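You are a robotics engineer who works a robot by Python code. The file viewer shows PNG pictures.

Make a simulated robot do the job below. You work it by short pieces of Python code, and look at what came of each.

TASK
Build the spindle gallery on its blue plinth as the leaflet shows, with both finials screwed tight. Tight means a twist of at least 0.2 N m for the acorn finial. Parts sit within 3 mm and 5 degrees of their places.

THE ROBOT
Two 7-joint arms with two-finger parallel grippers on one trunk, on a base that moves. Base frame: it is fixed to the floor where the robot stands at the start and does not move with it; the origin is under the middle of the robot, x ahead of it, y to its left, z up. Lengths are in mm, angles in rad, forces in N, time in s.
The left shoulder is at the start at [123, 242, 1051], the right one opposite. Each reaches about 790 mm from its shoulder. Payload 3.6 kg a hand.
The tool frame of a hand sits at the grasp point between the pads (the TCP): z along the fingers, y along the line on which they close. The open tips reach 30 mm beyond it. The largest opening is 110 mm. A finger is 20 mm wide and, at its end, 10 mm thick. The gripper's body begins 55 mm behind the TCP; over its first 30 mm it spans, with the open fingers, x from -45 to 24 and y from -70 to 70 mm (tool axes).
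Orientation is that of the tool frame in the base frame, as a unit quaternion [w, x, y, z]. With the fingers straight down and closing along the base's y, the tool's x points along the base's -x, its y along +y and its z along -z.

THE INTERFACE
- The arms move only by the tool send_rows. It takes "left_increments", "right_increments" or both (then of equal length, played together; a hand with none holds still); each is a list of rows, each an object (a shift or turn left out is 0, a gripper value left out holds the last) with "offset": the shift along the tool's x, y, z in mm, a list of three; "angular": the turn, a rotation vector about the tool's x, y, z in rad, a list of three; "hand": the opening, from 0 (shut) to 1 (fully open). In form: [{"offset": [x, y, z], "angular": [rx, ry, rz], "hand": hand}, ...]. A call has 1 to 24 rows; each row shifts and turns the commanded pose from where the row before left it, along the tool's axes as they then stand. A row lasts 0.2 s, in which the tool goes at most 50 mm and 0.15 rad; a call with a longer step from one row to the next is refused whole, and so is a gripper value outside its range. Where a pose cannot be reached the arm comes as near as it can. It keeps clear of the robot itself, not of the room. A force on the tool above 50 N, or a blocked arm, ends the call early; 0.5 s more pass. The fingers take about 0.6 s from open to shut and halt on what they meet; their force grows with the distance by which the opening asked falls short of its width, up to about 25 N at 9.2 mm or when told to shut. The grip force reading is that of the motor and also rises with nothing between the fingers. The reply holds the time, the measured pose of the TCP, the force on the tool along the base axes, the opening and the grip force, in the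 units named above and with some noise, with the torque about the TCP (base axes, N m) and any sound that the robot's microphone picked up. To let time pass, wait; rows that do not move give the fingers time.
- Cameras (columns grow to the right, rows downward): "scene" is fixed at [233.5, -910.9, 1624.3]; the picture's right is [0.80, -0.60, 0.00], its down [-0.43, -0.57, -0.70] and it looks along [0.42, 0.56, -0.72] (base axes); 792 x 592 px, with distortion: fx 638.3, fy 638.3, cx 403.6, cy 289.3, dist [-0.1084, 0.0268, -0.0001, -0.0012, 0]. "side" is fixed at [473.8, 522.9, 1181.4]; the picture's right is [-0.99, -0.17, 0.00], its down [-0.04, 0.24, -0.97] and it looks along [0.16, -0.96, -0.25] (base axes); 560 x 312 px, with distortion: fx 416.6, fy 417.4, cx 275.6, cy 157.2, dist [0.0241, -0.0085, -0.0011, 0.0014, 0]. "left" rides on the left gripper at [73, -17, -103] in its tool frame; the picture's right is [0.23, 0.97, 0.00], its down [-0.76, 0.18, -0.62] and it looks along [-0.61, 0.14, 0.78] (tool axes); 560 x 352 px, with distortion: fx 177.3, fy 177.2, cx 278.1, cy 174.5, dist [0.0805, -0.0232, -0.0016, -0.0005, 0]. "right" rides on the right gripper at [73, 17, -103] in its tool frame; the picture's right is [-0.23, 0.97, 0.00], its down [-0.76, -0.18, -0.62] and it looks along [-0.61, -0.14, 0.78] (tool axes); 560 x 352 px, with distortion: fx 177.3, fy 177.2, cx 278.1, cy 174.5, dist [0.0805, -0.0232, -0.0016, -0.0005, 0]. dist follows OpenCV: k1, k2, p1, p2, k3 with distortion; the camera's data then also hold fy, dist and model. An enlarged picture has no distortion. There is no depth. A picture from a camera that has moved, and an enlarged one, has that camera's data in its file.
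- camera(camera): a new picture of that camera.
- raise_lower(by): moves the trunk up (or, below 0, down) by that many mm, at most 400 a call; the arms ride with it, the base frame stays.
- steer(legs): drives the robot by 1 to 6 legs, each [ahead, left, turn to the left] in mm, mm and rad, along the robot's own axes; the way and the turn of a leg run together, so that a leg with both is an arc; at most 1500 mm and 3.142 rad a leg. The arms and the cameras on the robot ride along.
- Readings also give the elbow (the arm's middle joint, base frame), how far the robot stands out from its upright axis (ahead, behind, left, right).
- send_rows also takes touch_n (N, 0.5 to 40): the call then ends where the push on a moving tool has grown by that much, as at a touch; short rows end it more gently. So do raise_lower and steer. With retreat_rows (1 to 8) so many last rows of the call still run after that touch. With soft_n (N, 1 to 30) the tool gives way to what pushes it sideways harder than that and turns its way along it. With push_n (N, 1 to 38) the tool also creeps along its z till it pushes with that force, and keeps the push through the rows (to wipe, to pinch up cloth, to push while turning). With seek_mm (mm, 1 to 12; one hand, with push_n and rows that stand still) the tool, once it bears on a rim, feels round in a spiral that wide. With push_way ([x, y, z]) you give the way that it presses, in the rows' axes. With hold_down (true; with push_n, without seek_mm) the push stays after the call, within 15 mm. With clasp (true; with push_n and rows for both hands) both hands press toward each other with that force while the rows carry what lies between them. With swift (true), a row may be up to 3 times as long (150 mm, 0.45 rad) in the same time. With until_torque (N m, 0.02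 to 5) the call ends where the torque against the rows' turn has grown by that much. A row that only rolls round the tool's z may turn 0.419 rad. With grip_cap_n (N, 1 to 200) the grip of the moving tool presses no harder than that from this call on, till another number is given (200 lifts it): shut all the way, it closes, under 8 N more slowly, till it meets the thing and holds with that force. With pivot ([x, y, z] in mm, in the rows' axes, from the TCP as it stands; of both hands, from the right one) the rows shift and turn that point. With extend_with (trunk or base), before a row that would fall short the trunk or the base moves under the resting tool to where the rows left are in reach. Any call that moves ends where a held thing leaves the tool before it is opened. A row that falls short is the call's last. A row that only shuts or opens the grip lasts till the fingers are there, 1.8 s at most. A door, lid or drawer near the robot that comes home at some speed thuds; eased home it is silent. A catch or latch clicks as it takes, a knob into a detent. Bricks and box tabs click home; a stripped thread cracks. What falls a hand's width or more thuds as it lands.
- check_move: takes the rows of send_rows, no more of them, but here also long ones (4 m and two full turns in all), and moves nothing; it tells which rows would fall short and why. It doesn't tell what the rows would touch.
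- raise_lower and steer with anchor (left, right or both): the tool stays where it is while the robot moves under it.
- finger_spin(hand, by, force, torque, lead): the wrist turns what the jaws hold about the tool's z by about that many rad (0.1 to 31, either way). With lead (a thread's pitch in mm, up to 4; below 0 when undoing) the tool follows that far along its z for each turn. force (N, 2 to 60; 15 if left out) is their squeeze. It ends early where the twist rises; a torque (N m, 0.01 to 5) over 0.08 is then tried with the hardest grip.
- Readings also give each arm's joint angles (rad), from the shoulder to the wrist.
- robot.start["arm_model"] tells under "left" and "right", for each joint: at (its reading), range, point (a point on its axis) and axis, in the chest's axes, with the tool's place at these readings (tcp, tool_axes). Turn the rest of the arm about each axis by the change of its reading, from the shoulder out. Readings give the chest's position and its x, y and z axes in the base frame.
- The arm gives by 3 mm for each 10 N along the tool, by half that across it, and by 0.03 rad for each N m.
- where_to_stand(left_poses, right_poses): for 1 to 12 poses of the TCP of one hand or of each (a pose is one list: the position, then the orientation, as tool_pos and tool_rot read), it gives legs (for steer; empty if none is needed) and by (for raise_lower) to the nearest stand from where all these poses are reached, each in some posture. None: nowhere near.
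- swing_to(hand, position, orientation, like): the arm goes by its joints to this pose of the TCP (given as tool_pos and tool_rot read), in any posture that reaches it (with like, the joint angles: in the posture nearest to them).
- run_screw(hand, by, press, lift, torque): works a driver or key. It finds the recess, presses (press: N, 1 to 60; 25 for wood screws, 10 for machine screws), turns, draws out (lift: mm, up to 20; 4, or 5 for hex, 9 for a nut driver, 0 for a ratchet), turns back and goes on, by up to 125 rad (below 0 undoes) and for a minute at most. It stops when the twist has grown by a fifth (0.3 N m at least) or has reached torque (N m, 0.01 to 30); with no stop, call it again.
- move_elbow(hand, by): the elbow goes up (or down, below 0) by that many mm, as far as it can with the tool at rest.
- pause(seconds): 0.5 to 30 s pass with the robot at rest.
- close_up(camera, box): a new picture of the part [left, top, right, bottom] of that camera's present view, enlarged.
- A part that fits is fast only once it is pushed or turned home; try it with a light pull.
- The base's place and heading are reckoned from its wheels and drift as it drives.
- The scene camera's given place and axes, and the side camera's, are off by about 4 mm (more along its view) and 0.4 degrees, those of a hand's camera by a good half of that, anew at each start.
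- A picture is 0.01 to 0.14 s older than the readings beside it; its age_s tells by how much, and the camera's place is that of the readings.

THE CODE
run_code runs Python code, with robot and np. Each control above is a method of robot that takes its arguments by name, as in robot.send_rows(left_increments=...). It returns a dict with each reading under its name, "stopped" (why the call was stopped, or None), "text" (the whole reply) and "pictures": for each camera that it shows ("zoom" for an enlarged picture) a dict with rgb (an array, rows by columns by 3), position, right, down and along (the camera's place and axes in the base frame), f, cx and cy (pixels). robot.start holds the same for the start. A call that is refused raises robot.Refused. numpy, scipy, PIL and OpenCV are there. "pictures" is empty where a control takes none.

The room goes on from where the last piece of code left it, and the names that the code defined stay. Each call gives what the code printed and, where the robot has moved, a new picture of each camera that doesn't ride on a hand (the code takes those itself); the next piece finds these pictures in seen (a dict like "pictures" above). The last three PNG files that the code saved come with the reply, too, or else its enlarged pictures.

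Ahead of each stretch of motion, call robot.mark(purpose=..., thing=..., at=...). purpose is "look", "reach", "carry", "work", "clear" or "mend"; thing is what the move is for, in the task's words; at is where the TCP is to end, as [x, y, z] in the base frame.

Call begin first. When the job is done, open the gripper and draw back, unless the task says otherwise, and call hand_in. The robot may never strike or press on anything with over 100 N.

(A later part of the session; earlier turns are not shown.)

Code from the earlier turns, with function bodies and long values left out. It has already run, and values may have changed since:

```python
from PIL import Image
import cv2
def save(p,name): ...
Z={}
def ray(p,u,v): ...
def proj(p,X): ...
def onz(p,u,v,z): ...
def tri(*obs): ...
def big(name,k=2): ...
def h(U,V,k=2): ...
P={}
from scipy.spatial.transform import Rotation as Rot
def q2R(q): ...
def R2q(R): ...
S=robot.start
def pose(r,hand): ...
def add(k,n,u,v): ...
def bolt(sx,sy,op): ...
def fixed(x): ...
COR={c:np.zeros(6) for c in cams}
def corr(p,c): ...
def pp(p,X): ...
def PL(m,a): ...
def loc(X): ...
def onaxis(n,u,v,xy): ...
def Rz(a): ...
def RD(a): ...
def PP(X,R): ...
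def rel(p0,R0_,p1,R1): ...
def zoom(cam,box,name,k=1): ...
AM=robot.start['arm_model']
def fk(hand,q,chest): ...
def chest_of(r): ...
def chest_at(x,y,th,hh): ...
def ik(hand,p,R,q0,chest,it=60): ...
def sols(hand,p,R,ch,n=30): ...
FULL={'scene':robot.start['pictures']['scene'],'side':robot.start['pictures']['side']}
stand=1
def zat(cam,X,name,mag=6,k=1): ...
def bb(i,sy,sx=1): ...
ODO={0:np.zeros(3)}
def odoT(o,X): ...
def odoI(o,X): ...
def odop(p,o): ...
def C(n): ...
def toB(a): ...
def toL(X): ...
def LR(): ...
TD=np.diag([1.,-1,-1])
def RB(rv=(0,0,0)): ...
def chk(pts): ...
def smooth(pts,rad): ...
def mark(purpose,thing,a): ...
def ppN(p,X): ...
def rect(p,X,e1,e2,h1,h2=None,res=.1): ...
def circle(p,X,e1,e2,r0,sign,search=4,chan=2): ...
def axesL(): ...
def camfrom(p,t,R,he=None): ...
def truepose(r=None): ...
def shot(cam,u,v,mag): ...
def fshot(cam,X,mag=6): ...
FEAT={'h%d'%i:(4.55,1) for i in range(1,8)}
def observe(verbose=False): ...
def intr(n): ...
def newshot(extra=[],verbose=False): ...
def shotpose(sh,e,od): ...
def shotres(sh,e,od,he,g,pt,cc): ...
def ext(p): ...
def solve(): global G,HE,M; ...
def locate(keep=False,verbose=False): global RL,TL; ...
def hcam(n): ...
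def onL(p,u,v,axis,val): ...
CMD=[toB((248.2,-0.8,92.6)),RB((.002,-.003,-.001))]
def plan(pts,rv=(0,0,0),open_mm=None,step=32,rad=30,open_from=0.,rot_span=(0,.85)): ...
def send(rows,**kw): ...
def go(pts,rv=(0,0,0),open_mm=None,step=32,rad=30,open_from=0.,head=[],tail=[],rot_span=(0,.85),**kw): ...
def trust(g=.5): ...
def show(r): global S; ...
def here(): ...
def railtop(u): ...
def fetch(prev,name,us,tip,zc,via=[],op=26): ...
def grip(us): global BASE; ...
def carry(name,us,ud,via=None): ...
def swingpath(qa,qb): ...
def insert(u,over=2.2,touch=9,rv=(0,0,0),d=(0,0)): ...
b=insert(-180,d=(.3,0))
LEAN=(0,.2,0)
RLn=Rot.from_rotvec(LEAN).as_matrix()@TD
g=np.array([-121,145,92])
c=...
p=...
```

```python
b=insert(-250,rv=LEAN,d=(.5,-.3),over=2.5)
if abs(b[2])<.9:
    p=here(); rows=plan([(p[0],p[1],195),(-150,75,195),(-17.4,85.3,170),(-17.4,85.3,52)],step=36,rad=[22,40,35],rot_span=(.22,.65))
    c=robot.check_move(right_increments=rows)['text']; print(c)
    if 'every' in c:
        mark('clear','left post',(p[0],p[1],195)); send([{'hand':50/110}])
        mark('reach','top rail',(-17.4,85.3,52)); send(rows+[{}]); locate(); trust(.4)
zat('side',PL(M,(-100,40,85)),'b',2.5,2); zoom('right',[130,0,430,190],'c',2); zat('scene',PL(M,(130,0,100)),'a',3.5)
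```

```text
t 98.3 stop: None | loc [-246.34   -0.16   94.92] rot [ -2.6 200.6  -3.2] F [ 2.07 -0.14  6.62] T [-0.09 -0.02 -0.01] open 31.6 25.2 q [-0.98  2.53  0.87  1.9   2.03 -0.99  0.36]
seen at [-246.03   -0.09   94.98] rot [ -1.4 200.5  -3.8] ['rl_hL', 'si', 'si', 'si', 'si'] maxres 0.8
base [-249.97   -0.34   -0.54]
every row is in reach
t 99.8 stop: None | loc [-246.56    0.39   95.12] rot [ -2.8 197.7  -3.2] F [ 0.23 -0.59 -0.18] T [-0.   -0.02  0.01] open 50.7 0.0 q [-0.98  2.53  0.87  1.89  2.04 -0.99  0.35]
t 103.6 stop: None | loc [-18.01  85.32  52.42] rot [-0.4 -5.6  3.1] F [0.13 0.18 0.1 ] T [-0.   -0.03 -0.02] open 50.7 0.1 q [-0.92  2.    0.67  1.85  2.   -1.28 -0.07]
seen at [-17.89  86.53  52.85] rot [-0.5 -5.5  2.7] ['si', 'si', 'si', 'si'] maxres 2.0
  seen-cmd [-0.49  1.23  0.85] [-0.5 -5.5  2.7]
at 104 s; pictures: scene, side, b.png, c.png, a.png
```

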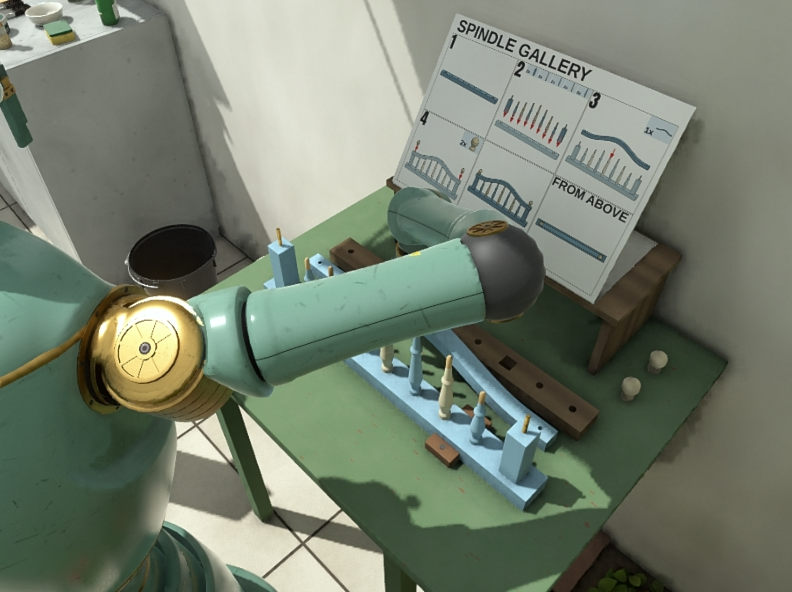

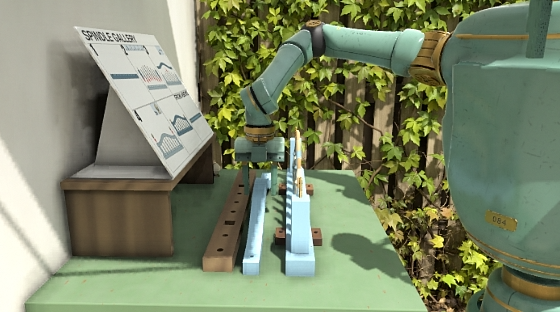

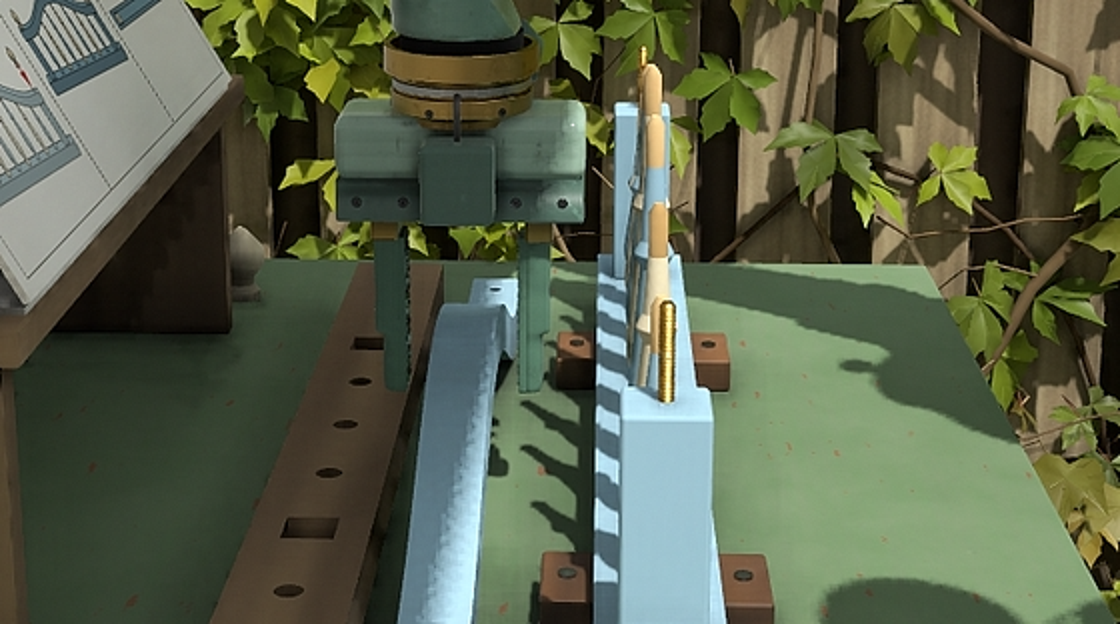

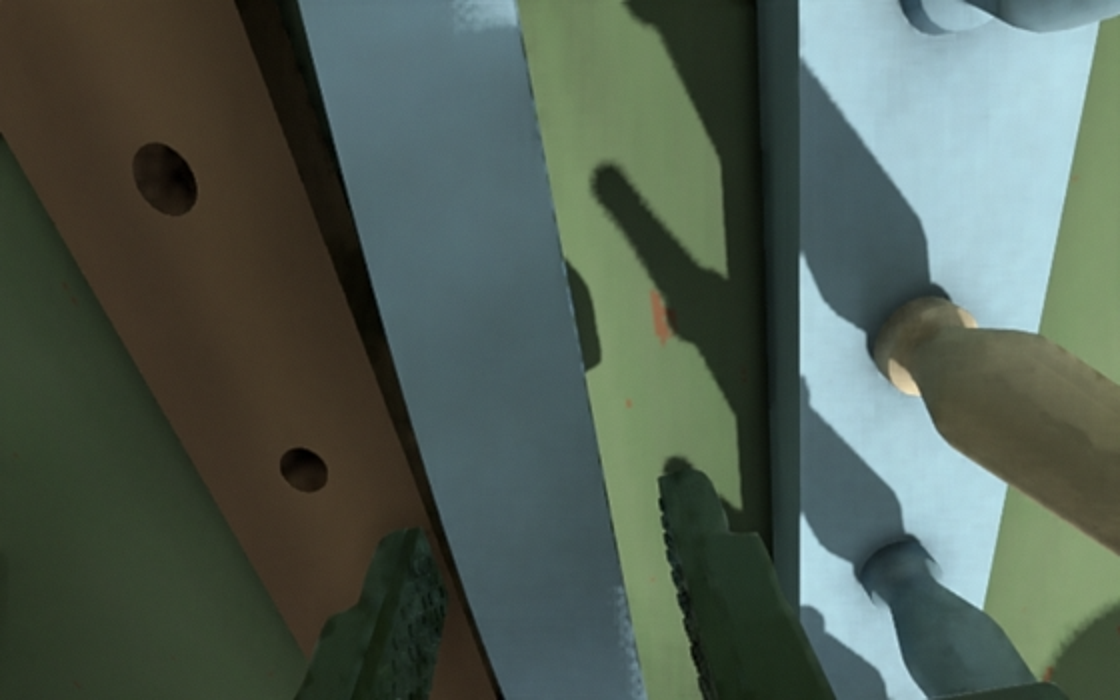

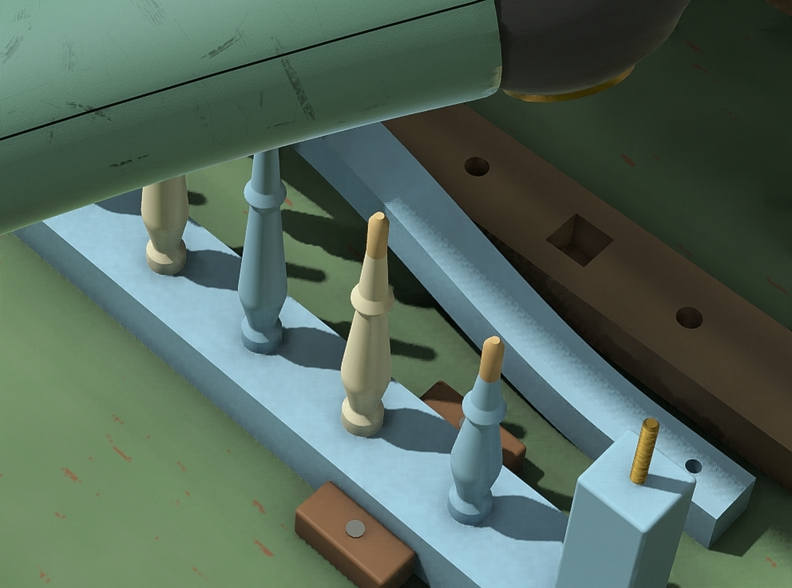

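```python
rows=plan([(-17.4,85.2,52)]); rows[-1]['hand']=0
send(rows+[{},{},{}]); FEAT.pop('rl_hL');FEAT.pop('rl_hR'); locate()
e=axesL()
def hole(a,cam='scene',search=4):
    X=PL(M,a); p=fshot(cam,X); c,r_,rms,s=circle(p,X,e[0],e[1],3.3,1,search); uv=pp(p,X+c[0]*e[0]+c[1]*e[1])
    print(cam,'hole',np.array(a)+[c[0],c[1],0],round(r_,2),round(rms,2),round(s,2)); return p,uv[0],uv[1]
for k in('rl_hL','rl_hR'):
    for cam in FULL: hole(loc(P[k]),cam)
HL=RL.T@(loc(P['rl_hL'])-TL); HR=RL.T@(loc(P['rl_hR'])-TL); print(HL,HR)
def crop(p,X,hw=60,k=4):
    u,v=np.round(pp(p,X)).astype(int); im=cv2.getRectSubPix(p['rgb'],(2*hw+1,2*hw+1),(float(u),float(v)))
    im=cv2.resize(im,None,fx=k,fy=k,interpolation=cv2.INTER_CUBIC)
    q=dict(p); q['f']=p['f']*k; q['cx']=(p['cx']-(u-hw)+.5)*k-.5; q['cy']=(p['cy']-(v-hw)+.5)*k-.5; q['rgb']=im; return q
def dot(q,X,col=(255,0,0)):
    u,v=pp(q,X); cv2.drawMarker(q['rgb'],(int(round(u)),int(round(v))),col,cv2.MARKER_CROSS,9,1)
TIPS=[(-250,136),(-180,117.2),(-120,138),(-60,161.3),(0,171.3),(60,161.3),(120,138),(180,117.2),(250,136)]
def tipsheet():
    rows=[]
    for cam in FULL:
        ims=[]
        for u,z in TIPS:
            X=PL(M,(u,0,z)); q=crop(fshot(cam,X),X,22,3); dot(q,X); ims.append(q['rgb'])
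        rows.append(np.hstack(ims))
    Image.fromarray(np.vstack(rows)).save('tips.png')
tipsheet()
```

```text
t 104.4 stop: None | loc [-19.39  84.93  51.42] rot [ 1.1 -4.3  1.8] F [-1.01  0.03  1.  ] T [ 0.02  0.01 -0.05] open 27.7 24.7 q [-0.92  2.    0.67  1.86  2.   -1.28 -0.07]
seen at [-18.98  85.36  53.12] rot [ 1.7 -3.8  1.3] ['si', 'si', 'si', 'si'] maxres 2.8
scene hole [-267.2    85.38   -5.81] 3.48 0.03 0.8
side hole [-267.12   85.54   -5.81] 3.5 0.03 0.72
scene hole [232.86  85.17  -5.84] 3.5 0.02 0.72
side hole [233.25  86.03  -5.84] 3.17 0.48 0.33
[-248.63   -0.43   57.99] [251.43   0.75  59.92]
at 104 s; pictures: scene, side, tips.png
```

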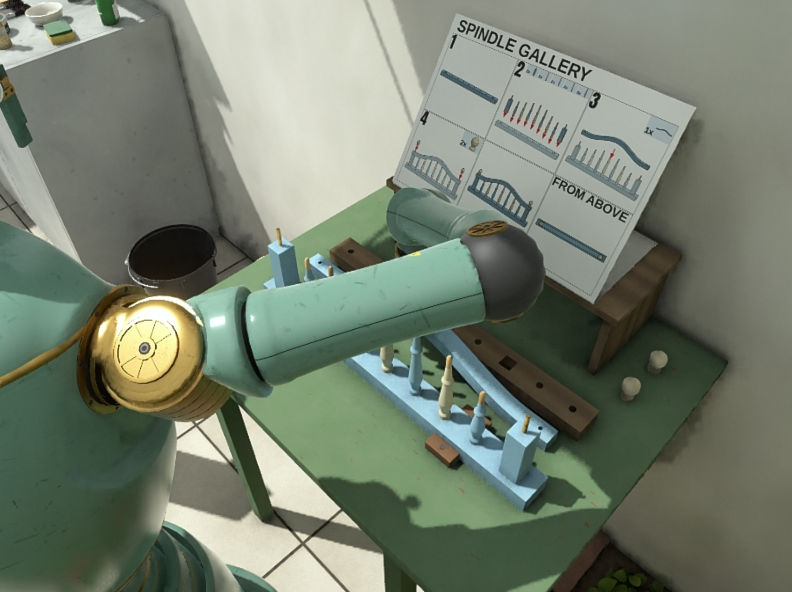

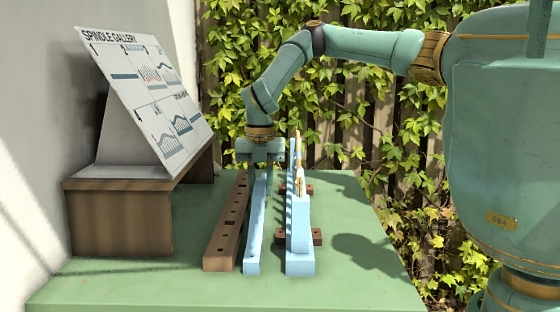

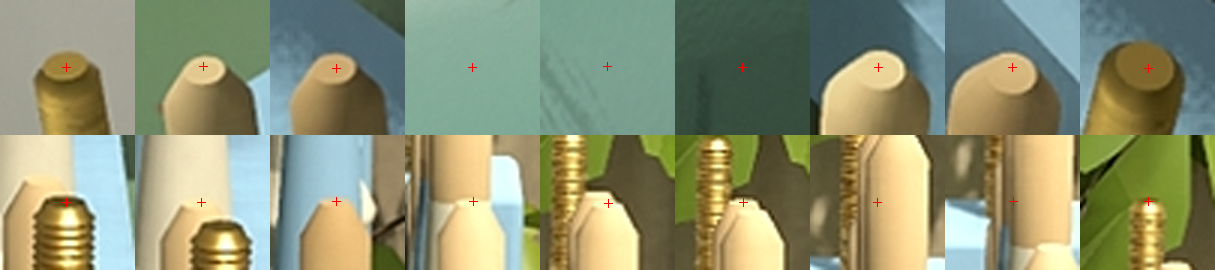

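```python
trust(.4); p=here(); RV=np.array([0,-.0038,.0023])
mark('carry','top rail',(-1.5,0,183))
go([(p[0],p[1],240),(-1.6,0,240),(-1.6,0,225)],rv=RV,step=26,rad=[30,14],tail=[{},{}]); locate()
print(TL+RL@HL,TL+RL@HR)
def railpose():
    out=[]
    for H_ in (HL,HR):
        a=TL+RL@H_; o=[hole(a,c) for c in FULL]; X,er=tri(*o); print(' -> ',loc(X),er); out.append(loc(X))
    return out
rp=railpose()
def ends(z=140):
    a=fshot('scene',PL(M,(-250,0,z)))['rgb'][100:490,150:650]; b=fshot('scene',PL(M,(250,0,z)))['rgb'][100:490,150:650]
    Image.fromarray(np.hstack([a,b])).save('a.png'); zat('side',PL(M,(-250,0,z)),'b',6,2); zat('side',PL(M,(250,0,z)),'c',6,2)
ends()
```

```text
seen-cmd [-1.58  0.16  1.12] [ 1.7 -3.8  1.3]
t 107.7 stop: None | loc [  0.54  -1.49 224.12] rot [ 1.1 -4.3  3.1] F [-0.21  0.26 -2.31] T [ 0.01  0.01 -0.01] open 27.7 25.3 q [-0.17  1.81  0.54  2.21  2.49 -1.94  0.34]
seen at [ -0.37  -0.77 224.31] rot [-0.1 -4.4  1.5] ['si', 'si', 'si', 'si', 'sc', 'sc'] maxres 1.7
[-248.74   -0.73  165.23] [251.32  -1.15 165.49]
scene hole [-250.06   -1.21  165.23] 3.51 0.02 0.79
side hole [-246.05   -1.61  165.23] 3.51 0.07 0.69
 ->  [-249.22   -1.59  166.02] [0.11, 0.11]
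scene hole [250.93  -0.53 165.49] 3.51 0.02 0.71
side hole [249.91  -1.79 165.49] 3.16 0.64 0.01
 ->  [251.01  -1.32 165.64] [0.58, 0.58]
at 108 s; pictures: scene, side, a.png, b.png, c.png
```

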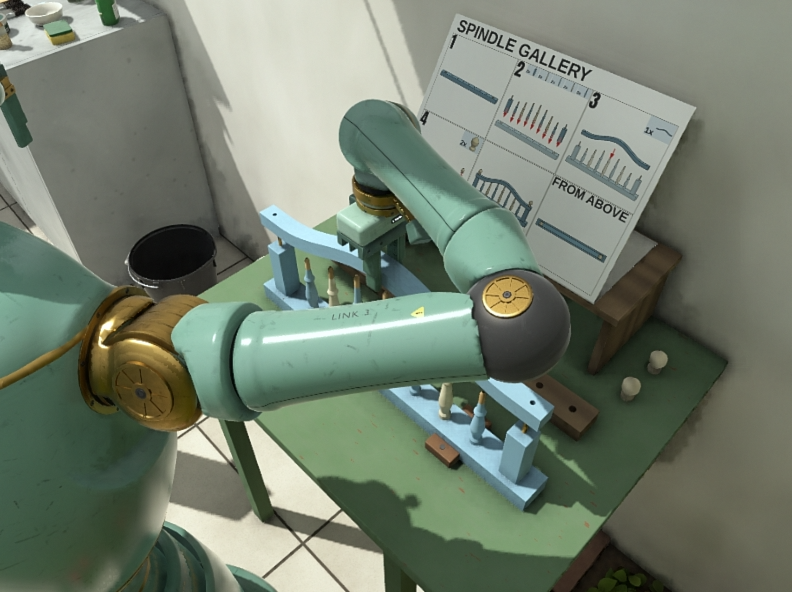

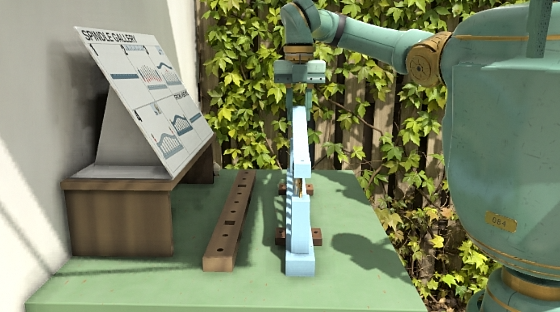

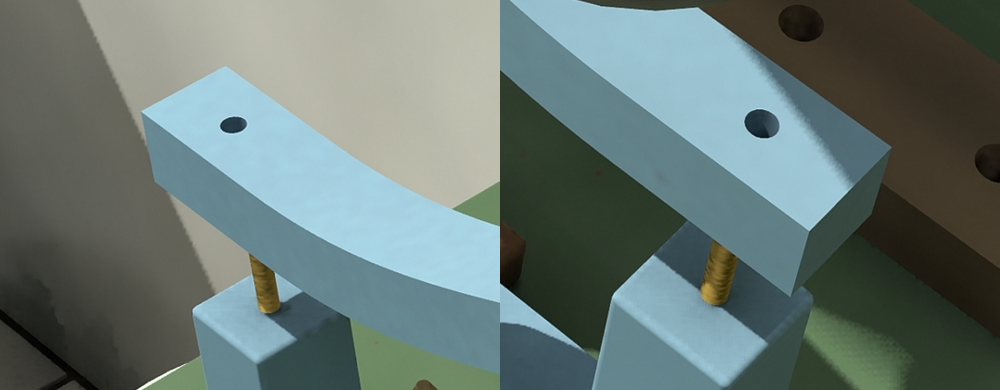

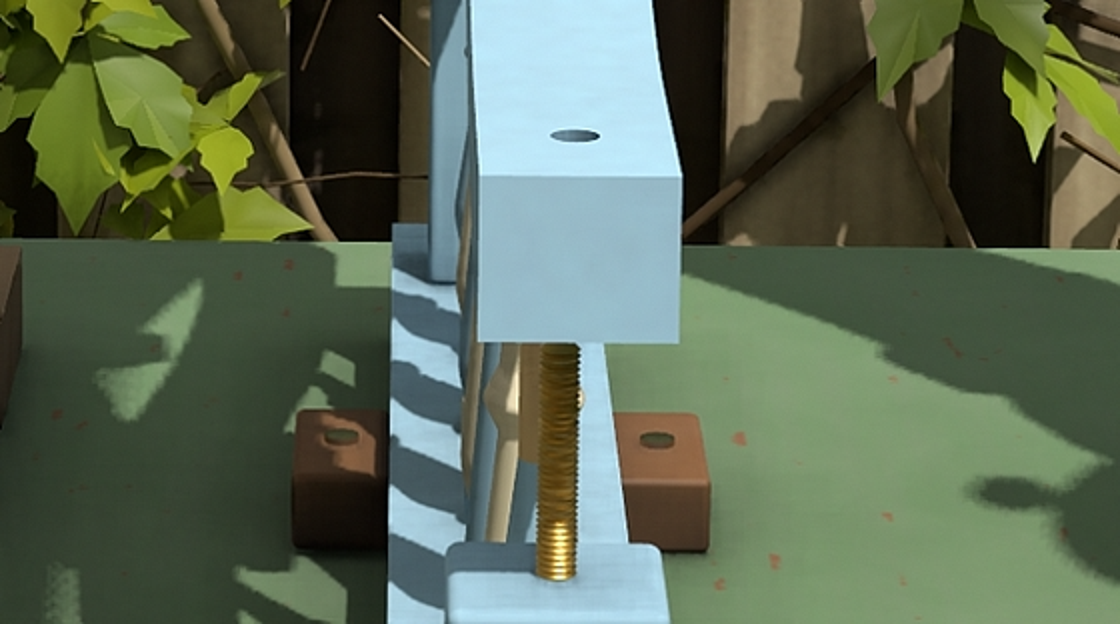

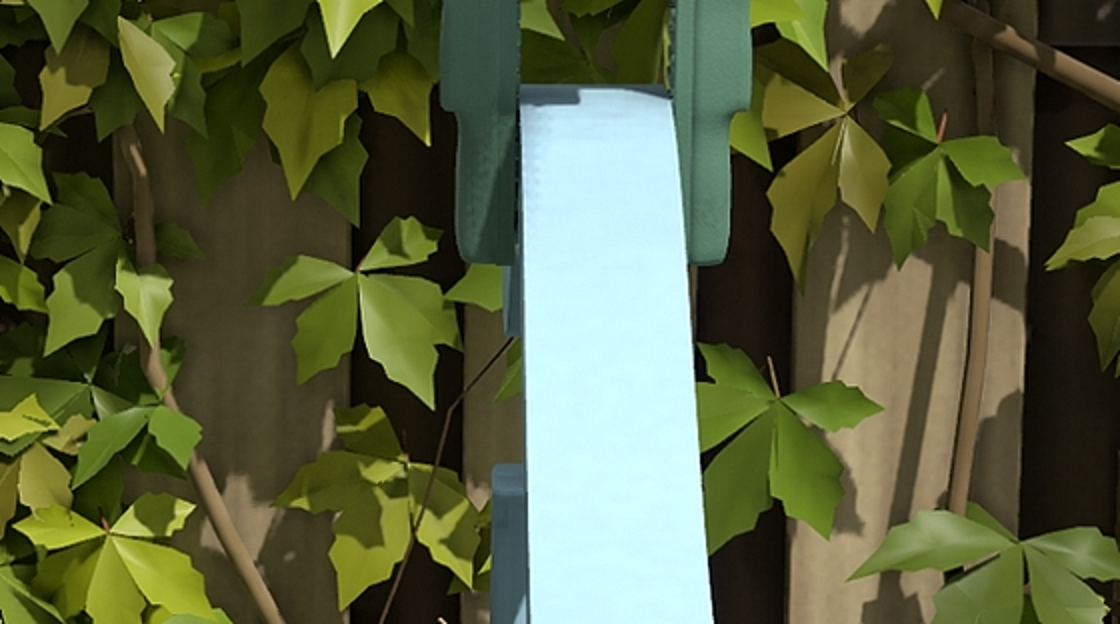

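```python
def nudge(d,rv=(0,0,0),n=1,tail=2,**kw):
    R1=Rot.from_rotvec(LR()@np.array(rv,float)/n).as_matrix()@CMD[1]
    return send([rel(CMD[0],CMD[1],CMD[0]+LR()@np.array(d,float)/n,R1) for i in range(n)]+[{}]*tail,**kw)
def railpose():
    a=TL+RL@HL; X,er=tri(hole(a,'scene'),hole(a,'side',6)); L_=loc(X)
    b=TL+RL@HR; b[2]-=.5*(L_[2]-a[2]); hole(b,'scene'); print('left',L_,er)
nudge((-.9,.9,-3.5),(0,0,-.002),n=2,touch_n=3); locate(); railpose()
ends()
```

```text
t 108.7 stop: None | loc [ -0.97   0.47 220.32] rot [ 1.1 -4.3  3.1] F [ 0.32 -0.05 -2.27] T [0.   0.01 0.02] open 27.7 25.1 q [-0.19  1.81  0.55  2.21  2.48 -1.92  0.34]
seen at [ -2.09   0.72 221.11] rot [ 0.8 -4.3  1.4] ['si', 'si', 'si', 'si', 'sc', 'sc'] maxres 1.9
scene hole [-251.43    0.15  162.04] 3.49 0.02 0.8
side hole [-248.33   -0.08  162.04] 3.5 0.07 0.71
scene hole [249.2    1.29 161.97] 3.51 0.02 0.72
left [-250.79   -0.11  162.64] [0.13, 0.13]
at 109 s; pictures: scene, side, a.png, b.png, c.png
```

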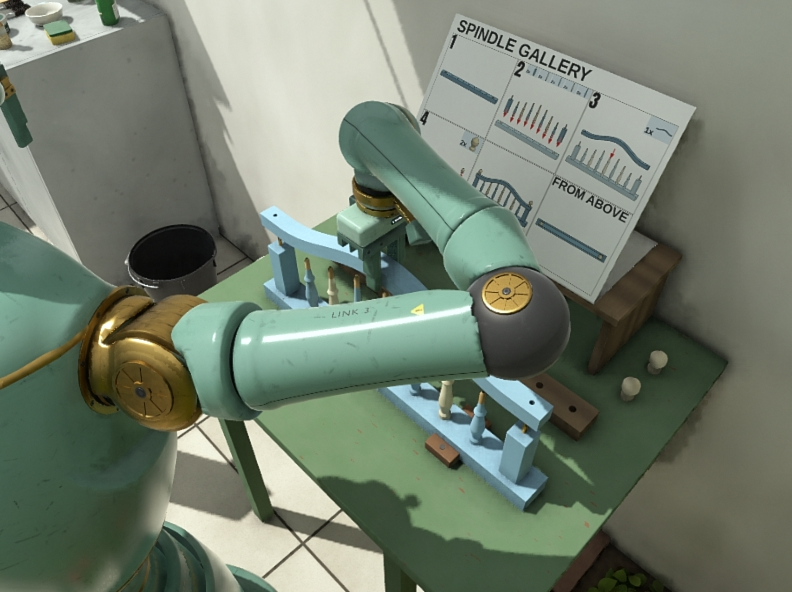

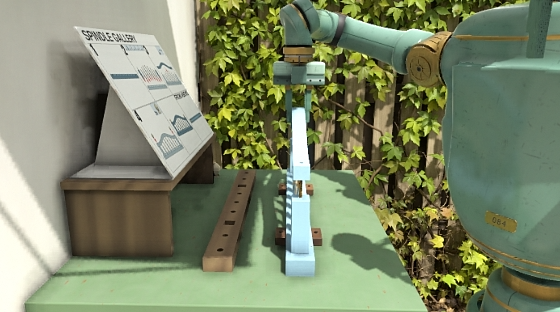

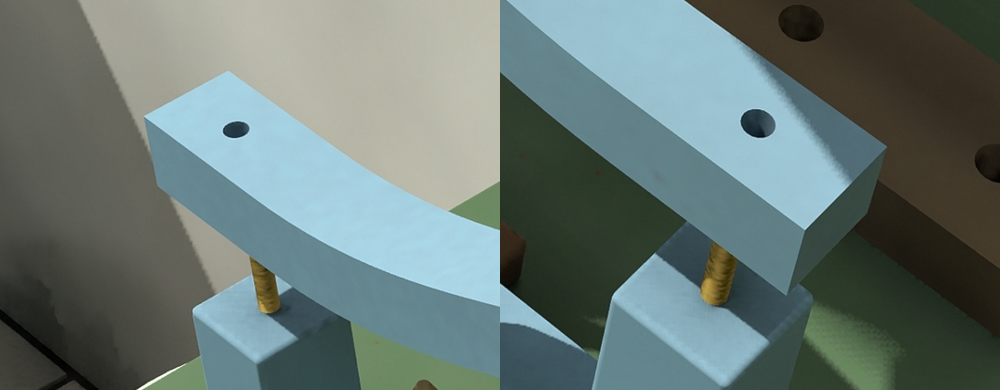

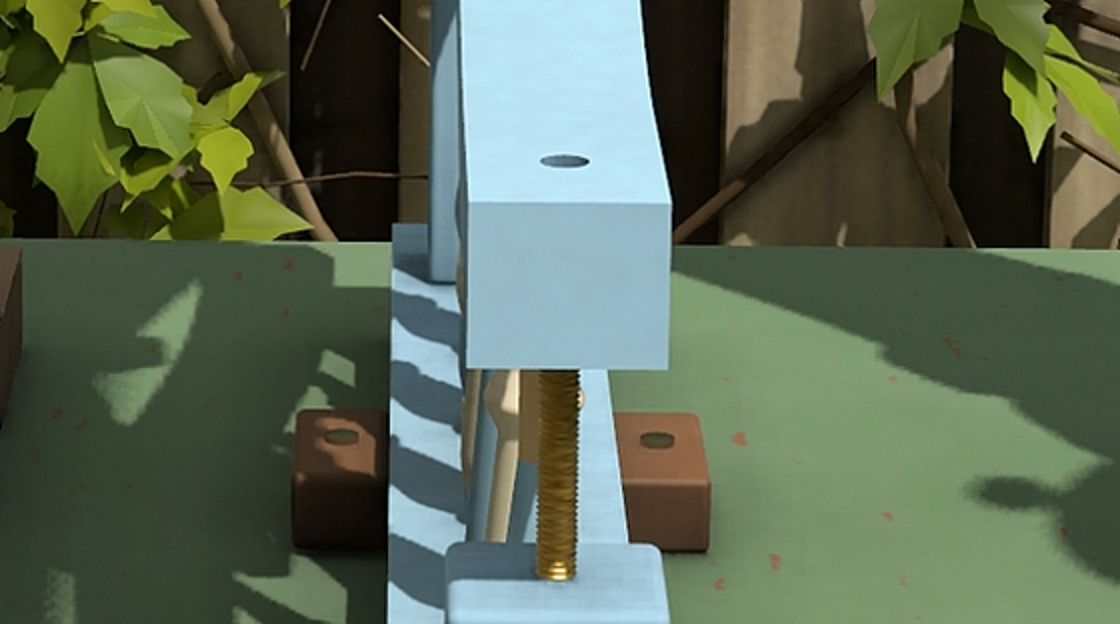

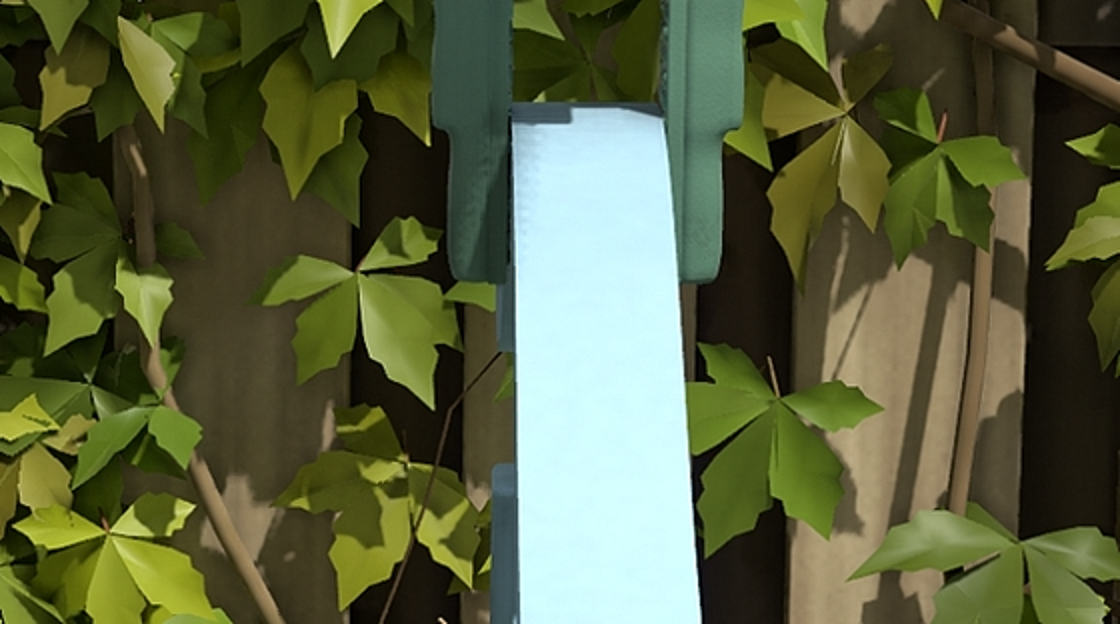

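```python
def steps(ds,rv=(0,0,0),tail=2,**kw):
    rows=[]
    for i,d in enumerate(ds):
        R1=Rot.from_rotvec(LR()@np.array(rv,float)*(i==0)).as_matrix()@CMD[1]; rows.append(rel(CMD[0],CMD[1],CMD[0]+LR()@np.array(d,float),R1))
    return send(rows+[{}]*tail,**kw)
steps([(.6,-.7,-1),(0,0,-2),(0,0,-2.5),(0,0,-2.5)],(0,0,-.0015),touch_n=3); locate(); railpose()
ends(130)
```

```text
t 110.1 stop: None | loc [ -0.78  -0.87 213.32] rot [-0.4 -5.6 -2.6] F [ 0.23  0.46 -2.  ] T [ 0.03 -0.02  0.03] open 27.7 25.3 q [-0.2   1.8   0.54  2.22  2.45 -1.9   0.34]
seen at [ -1.08   0.16 213.08] rot [-0.  -5.3 -4.3] ['si', 'si', 'si', 'si', 'sc', 'sc'] maxres 1.6
scene hole [-250.78    1.56  153.78] 3.51 0.02 0.78
side hole [-246.4     1.09  153.78] 3.51 0.05 0.72
scene hole [250.22  -1.29 154.03] 3.51 0.01 0.71
left [-249.82    1.1   154.69] [0.11, 0.11]
at 110 s; pictures: scene, side, a.png, b.png, c.png
```

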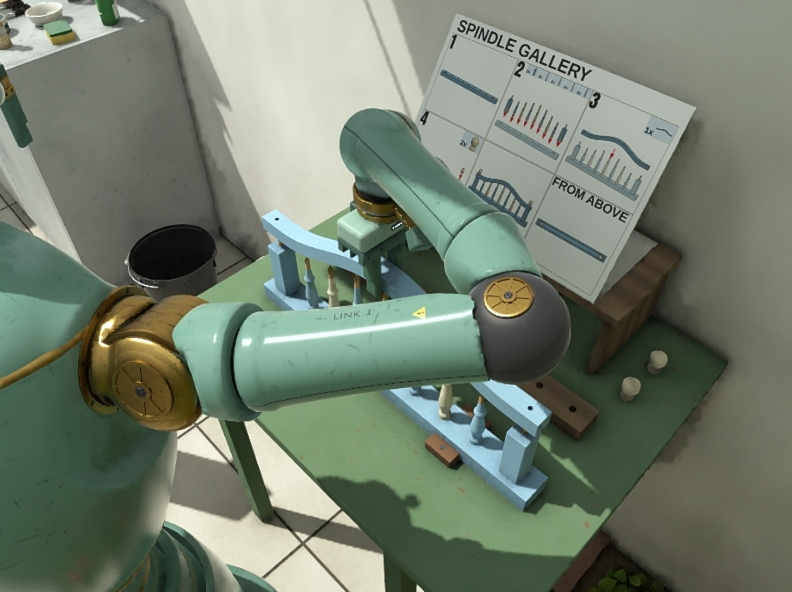

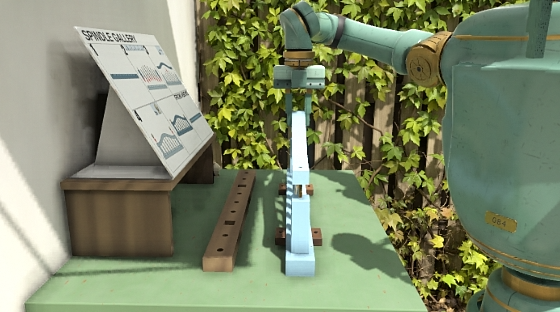

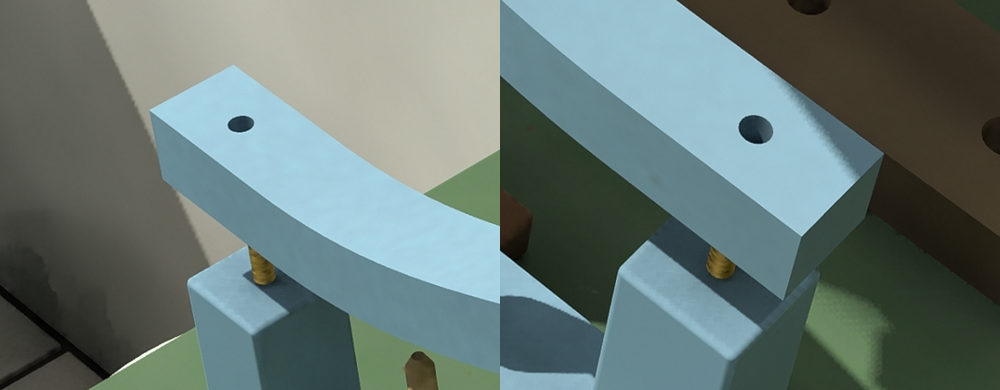

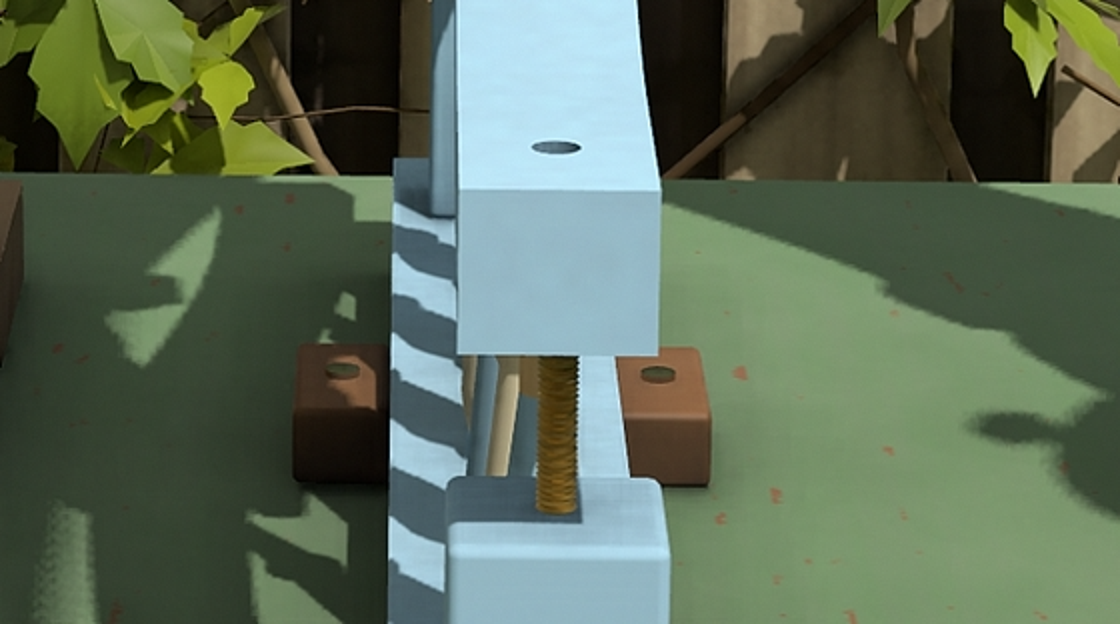

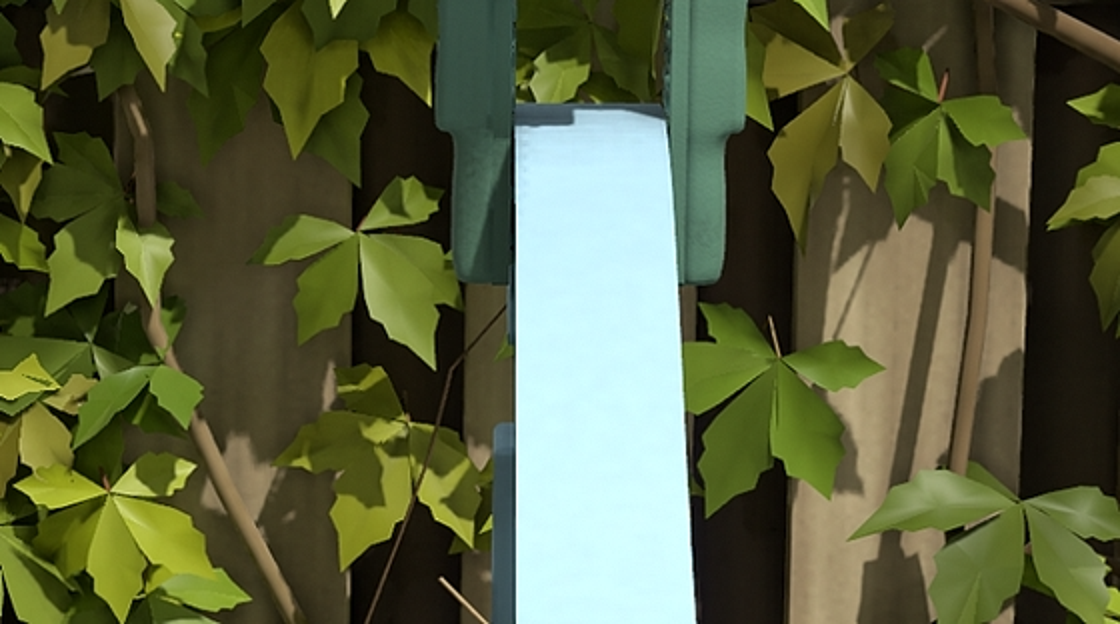

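```python
steps([(0,0,-4)]*4+[(0,0,-2.5)]*4+[(0,0,-2)]*3,touch_n=5); locate(); print(TL+RL@HL,TL+RL@HR)
ends(115)
```

```text
t 113.2 stop: stopped in row 13 (right hand): the force on the tool changed by as much as was asked; the commanded pose now lies on the row's line, as far along as the tool got | loc [ -0.9   -0.35 182.12] rot [-0.4 -5.6 -2.6] F [0.43 0.22 4.74] T [ 0.02 -0.05  0.06] open 27.7 24.8 q [-0.27  1.78  0.51  2.24  2.33 -1.81  0.31]
{'stopped in row 13 (right hand)': "the force on the tool changed by as much as was asked; the commanded pose now lies on the row's line, as far along as the tool got"}
seen at [ -2.02  -0.03 182.92] rot [ 0.2 -6.  -3.8] ['si', 'si', 'si', 'si', 'sc', 'sc'] maxres 1.9
[-250.29    1.36  123.43] [249.76  -1.73 124.51]
at 113 s; pictures: scene, side, a.png, b.png, c.png
```

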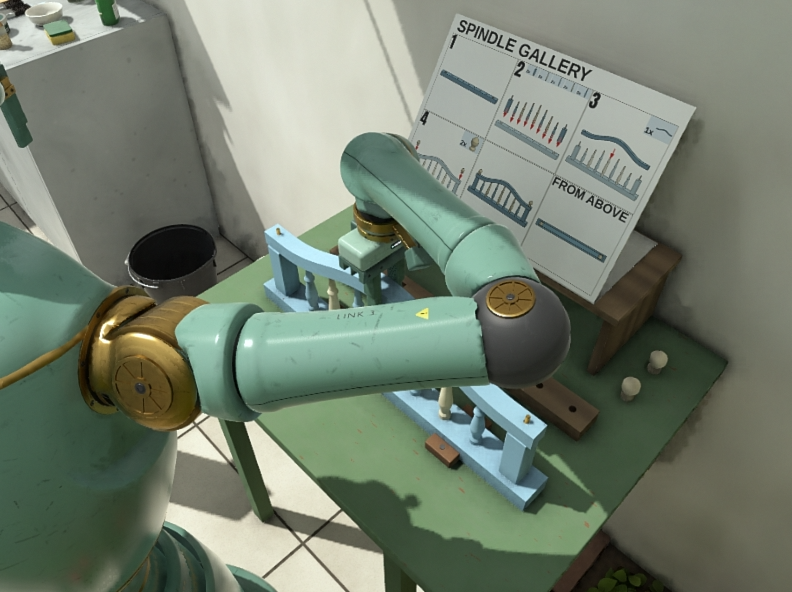

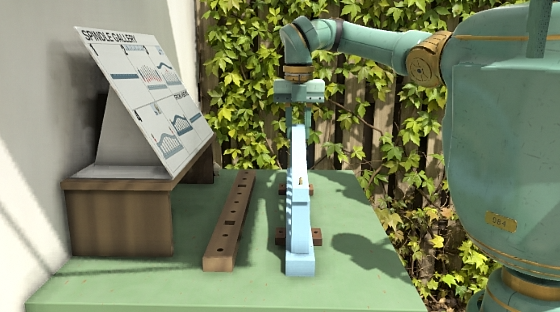

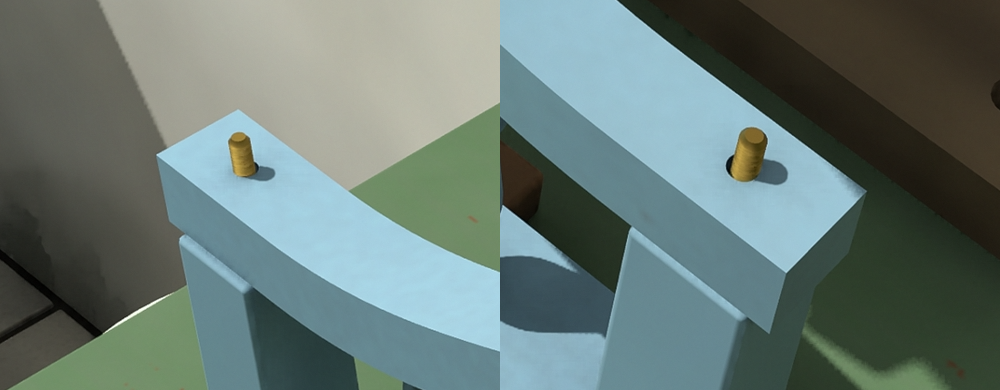

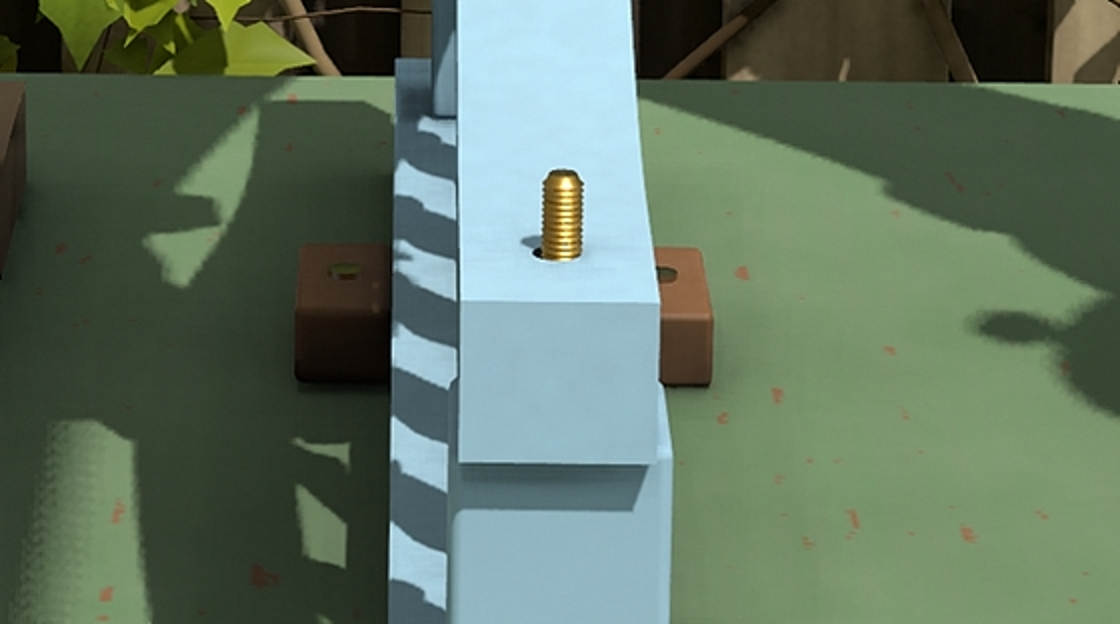

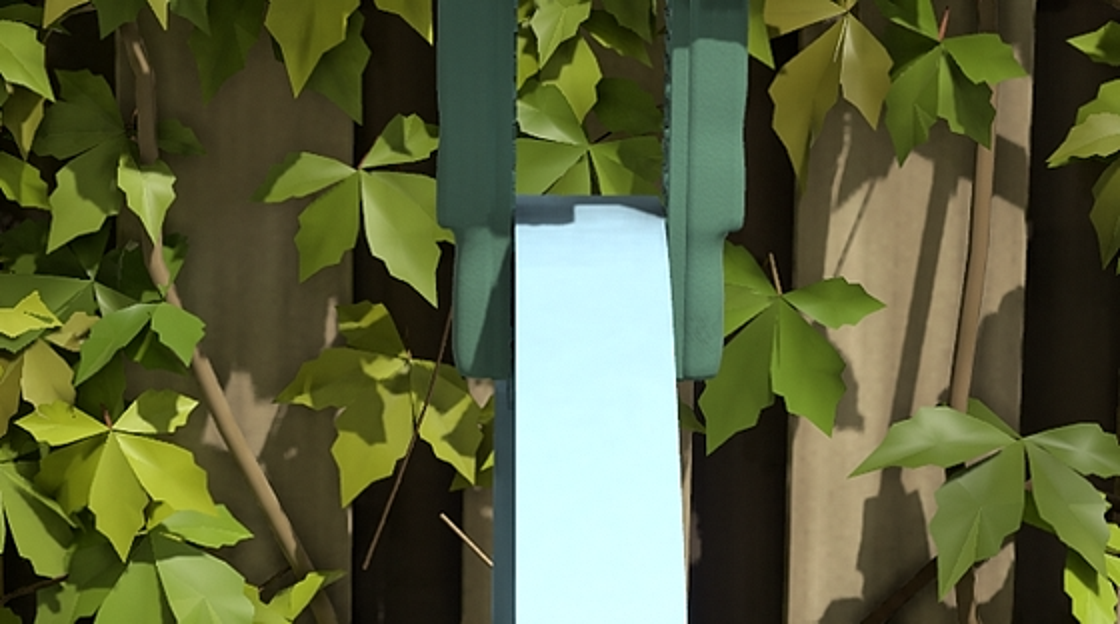

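```python
zat('side',PL(M,(290,244,0)),'b',6,2); zoom('side',[370,170,560,312],'c',2)
sd=corr(FULL['side'],COR['side'])
for uv in [(447,150),(449,200),(456,230),(470,255),(483,275),(497,290)]: print(uv,onL(sd,*uv,0,-150).round(),onL(sd,*uv,0,-90).round())
print('table edge',onL(sd,354,170,2,-30),onL(sd,424,311,2,-30))
bx=np.array(S['robot x, y, heading']); ch=chest_of(S); cR=Rz(-bx[2])@ch[1]; cp=Rz(-bx[2])@(ch[0]-[bx[0],bx[1],0])
print('base',toL([bx[0],bx[1],0]),bx[2]+ODO[1][2]-M[3])
def chest_loc(u,w,hd):
    B=toB((u,w,0)); th=hd+M[3]-ODO[stand][2]; return np.array([B[0],B[1],0])+Rz(th)@cp,Rz(th)@cR
rg=np.array(AM['right']['range'])
for st in [(-100,-400,.6),(-100,-400,.75),(-100,-385,.75),(-90,-390,.85),(-130,-380,.7)]:
    ch=chest_loc(*st); print(st,PL(M,(st[0],st[1],0))[:2],'shoulder',toL(fk('right',S['right_joint angles'],ch)[2][1]))
    for x,q0 in [((290,244,12),[0,1.8,0,1.2,2.2,-1.5,-.6]),((294,322,12),[0,1.8,0,1.,2.2,-1.5,-.6]),((250,0,170),[.85,2.2,-1.2,2,2.2,-1.2,-.8]),((-250,0,165),[-.9,2.4,.9,2,2.2,-1.2,.4]),((0,100,220),[-.3,2,.5,2,2.4,-1.6,0])]:
        q,e_,el=ik('right',toB(x),RB(),q0,ch); print('  ',x,q,round(e_,3),toL(el).round())
```

```text
(447, 150) [-150. -282.  163.] [ -90. -305.  149.]
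(449, 200) [-150. -296.   62.] [ -90. -320.   40.]
(456, 230) [-150. -316.   -2.] [ -90. -342.  -28.]
(470, 255) [-150. -350.  -56.] [ -90. -378.  -87.]
(483, 275) [-150. -381. -100.] [ -90. -412. -134.]
(497, 290) [-150. -413. -134.] [ -90. -446. -171.]
table edge [ 378.5  -194.51  -30.  ] [-382.4  -182.86  -30.  ]
base [-127.39 -502.18 -830.08] 0.5457012261789771
(-100, -400, 0.6) [ 169.68 -365.82] shoulder [  55.44 -196.74  325.25]
   (290, 244, 12) [ 0.3   1.7  -0.76  1.29  2.24 -1.18 -1.08] 0.0 [303.  -6. 347.]
   (294, 322, 12) [-1.15  1.95  0.35  0.7   2.86 -1.24 -1.44] 0.075 [221.  69. 329.]
   (250, 0, 170) [ 1.21  2.57 -1.34  2.38  2.24 -1.42 -0.75] 0.0 [ 333. -260.  457.]
   (-250, 0, 165) [-1.04  2.57  1.26  2.04  2.27 -1.59  0.93] 0.069 [ 30. 102. 415.]
   (0, 100, 220) [ 0.01  1.89  0.32  2.24  2.46 -1.79  0.32] 0.0 [273.   5. 426.]
(-100, -400, 0.75) [ 169.68 -365.82] shoulder [  23.32 -175.8   325.25]
   (290, 244, 12) [ 0.68  1.85 -1.4   1.3   2.44 -1.   -1.31] 0.0 [265.  16. 379.]
   (294, 322, 12) [ 0.25  1.52 -0.57  0.75  2.32 -1.43 -1.29] 0.0 [233.  55. 296.]
   (250, 0, 170) [ 1.47  2.57 -1.47  2.37  2.27 -1.67 -0.76] 0.318 [ 326. -217.  397.]
   (-250, 0, 165) [-0.72  2.52  0.9   2.19  2.27 -1.29  0.84] 0.0 [ -7.  96. 479.]
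   (0, 100, 220) [-0.49  1.4   1.08  2.34  2.81 -2.57  0.89] 0.0 [256.  31. 295.]
(-100, -385, 0.75) [ 184.54 -363.77] shoulder [  23.32 -160.8   325.25]
   (290, 244, 12) [ 0.71  1.89 -1.45  1.38  2.41 -0.95 -1.3 ] 0.0 [270.  22. 387.]
   (294, 322, 12) [ 0.43  1.63 -0.97  0.89  2.46 -1.28 -1.32] 0.0 [241.  65. 323.]
   (250, 0, 170) [ 1.34  2.57 -1.5   2.42  2.25 -1.5  -0.88] 0.426 [ 319. -194.  425.]
   (-250, 0, 165) [-0.73  2.54  0.93  2.22  2.26 -1.29  0.9 ] 0.0 [-12. 110. 478.]
   (0, 100, 220) [-0.54  1.39  1.15  2.39  2.83 -2.57  0.93] 0.0 [259.  43. 295.]
(-90, -390, 0.85) [ 180.96 -374.36] shoulder [  10.32 -154.61  325.25]
   (290, 244, 12) [ 0.88  1.96 -1.7   1.37  2.48 -0.92 -1.38] 0.0 [255.  29. 392.]
   (294, 322, 12) [ 0.7   1.71 -1.45  0.88  2.68 -1.18 -1.46] 0.0 [221.  77. 338.]
   (250, 0, 170) [ 0.5   2.57 -1.82  2.39  2.76 -0.62 -1.92] 0.506 [204. -68. 556.]
   (-250, 0, 165) [-0.65  2.45  0.82  2.28  2.25 -1.27  0.91] 0.0 [-17. 114. 484.]
   (0, 100, 220) [-0.92  1.26  1.55  2.42  2.85 -2.57  0.9 ] 0.0 [257.  36. 294.]
(-130, -380, 0.7) [ 185.4  -333.37] shoulder [   4.37 -162.24  325.25]
   (290, 244, 12) [ 0.68  1.85 -1.39  1.31  2.43 -1.   -1.35] 0.0 [256.  17. 379.]
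   (294, 322, 12) [ 0.23  1.53 -0.56  0.78  2.32 -1.42 -1.32] 0.0 [226.  58. 298.]
   (250, 0, 170) [ 1.4   2.57 -1.49  2.34  2.26 -1.58 -0.9 ] 0.354 [ 301. -214.  413.]
   (-250, 0, 165) [-0.71  2.53  0.93  2.28  2.25 -1.27  0.89] 0.0 [-14. 108. 483.]
   (0, 100, 220) [-0.61  1.37  1.22  2.39  2.84 -2.57  0.86] 0.0 [254.  24. 294.]
at 113 s; pictures: b.png, c.png
```

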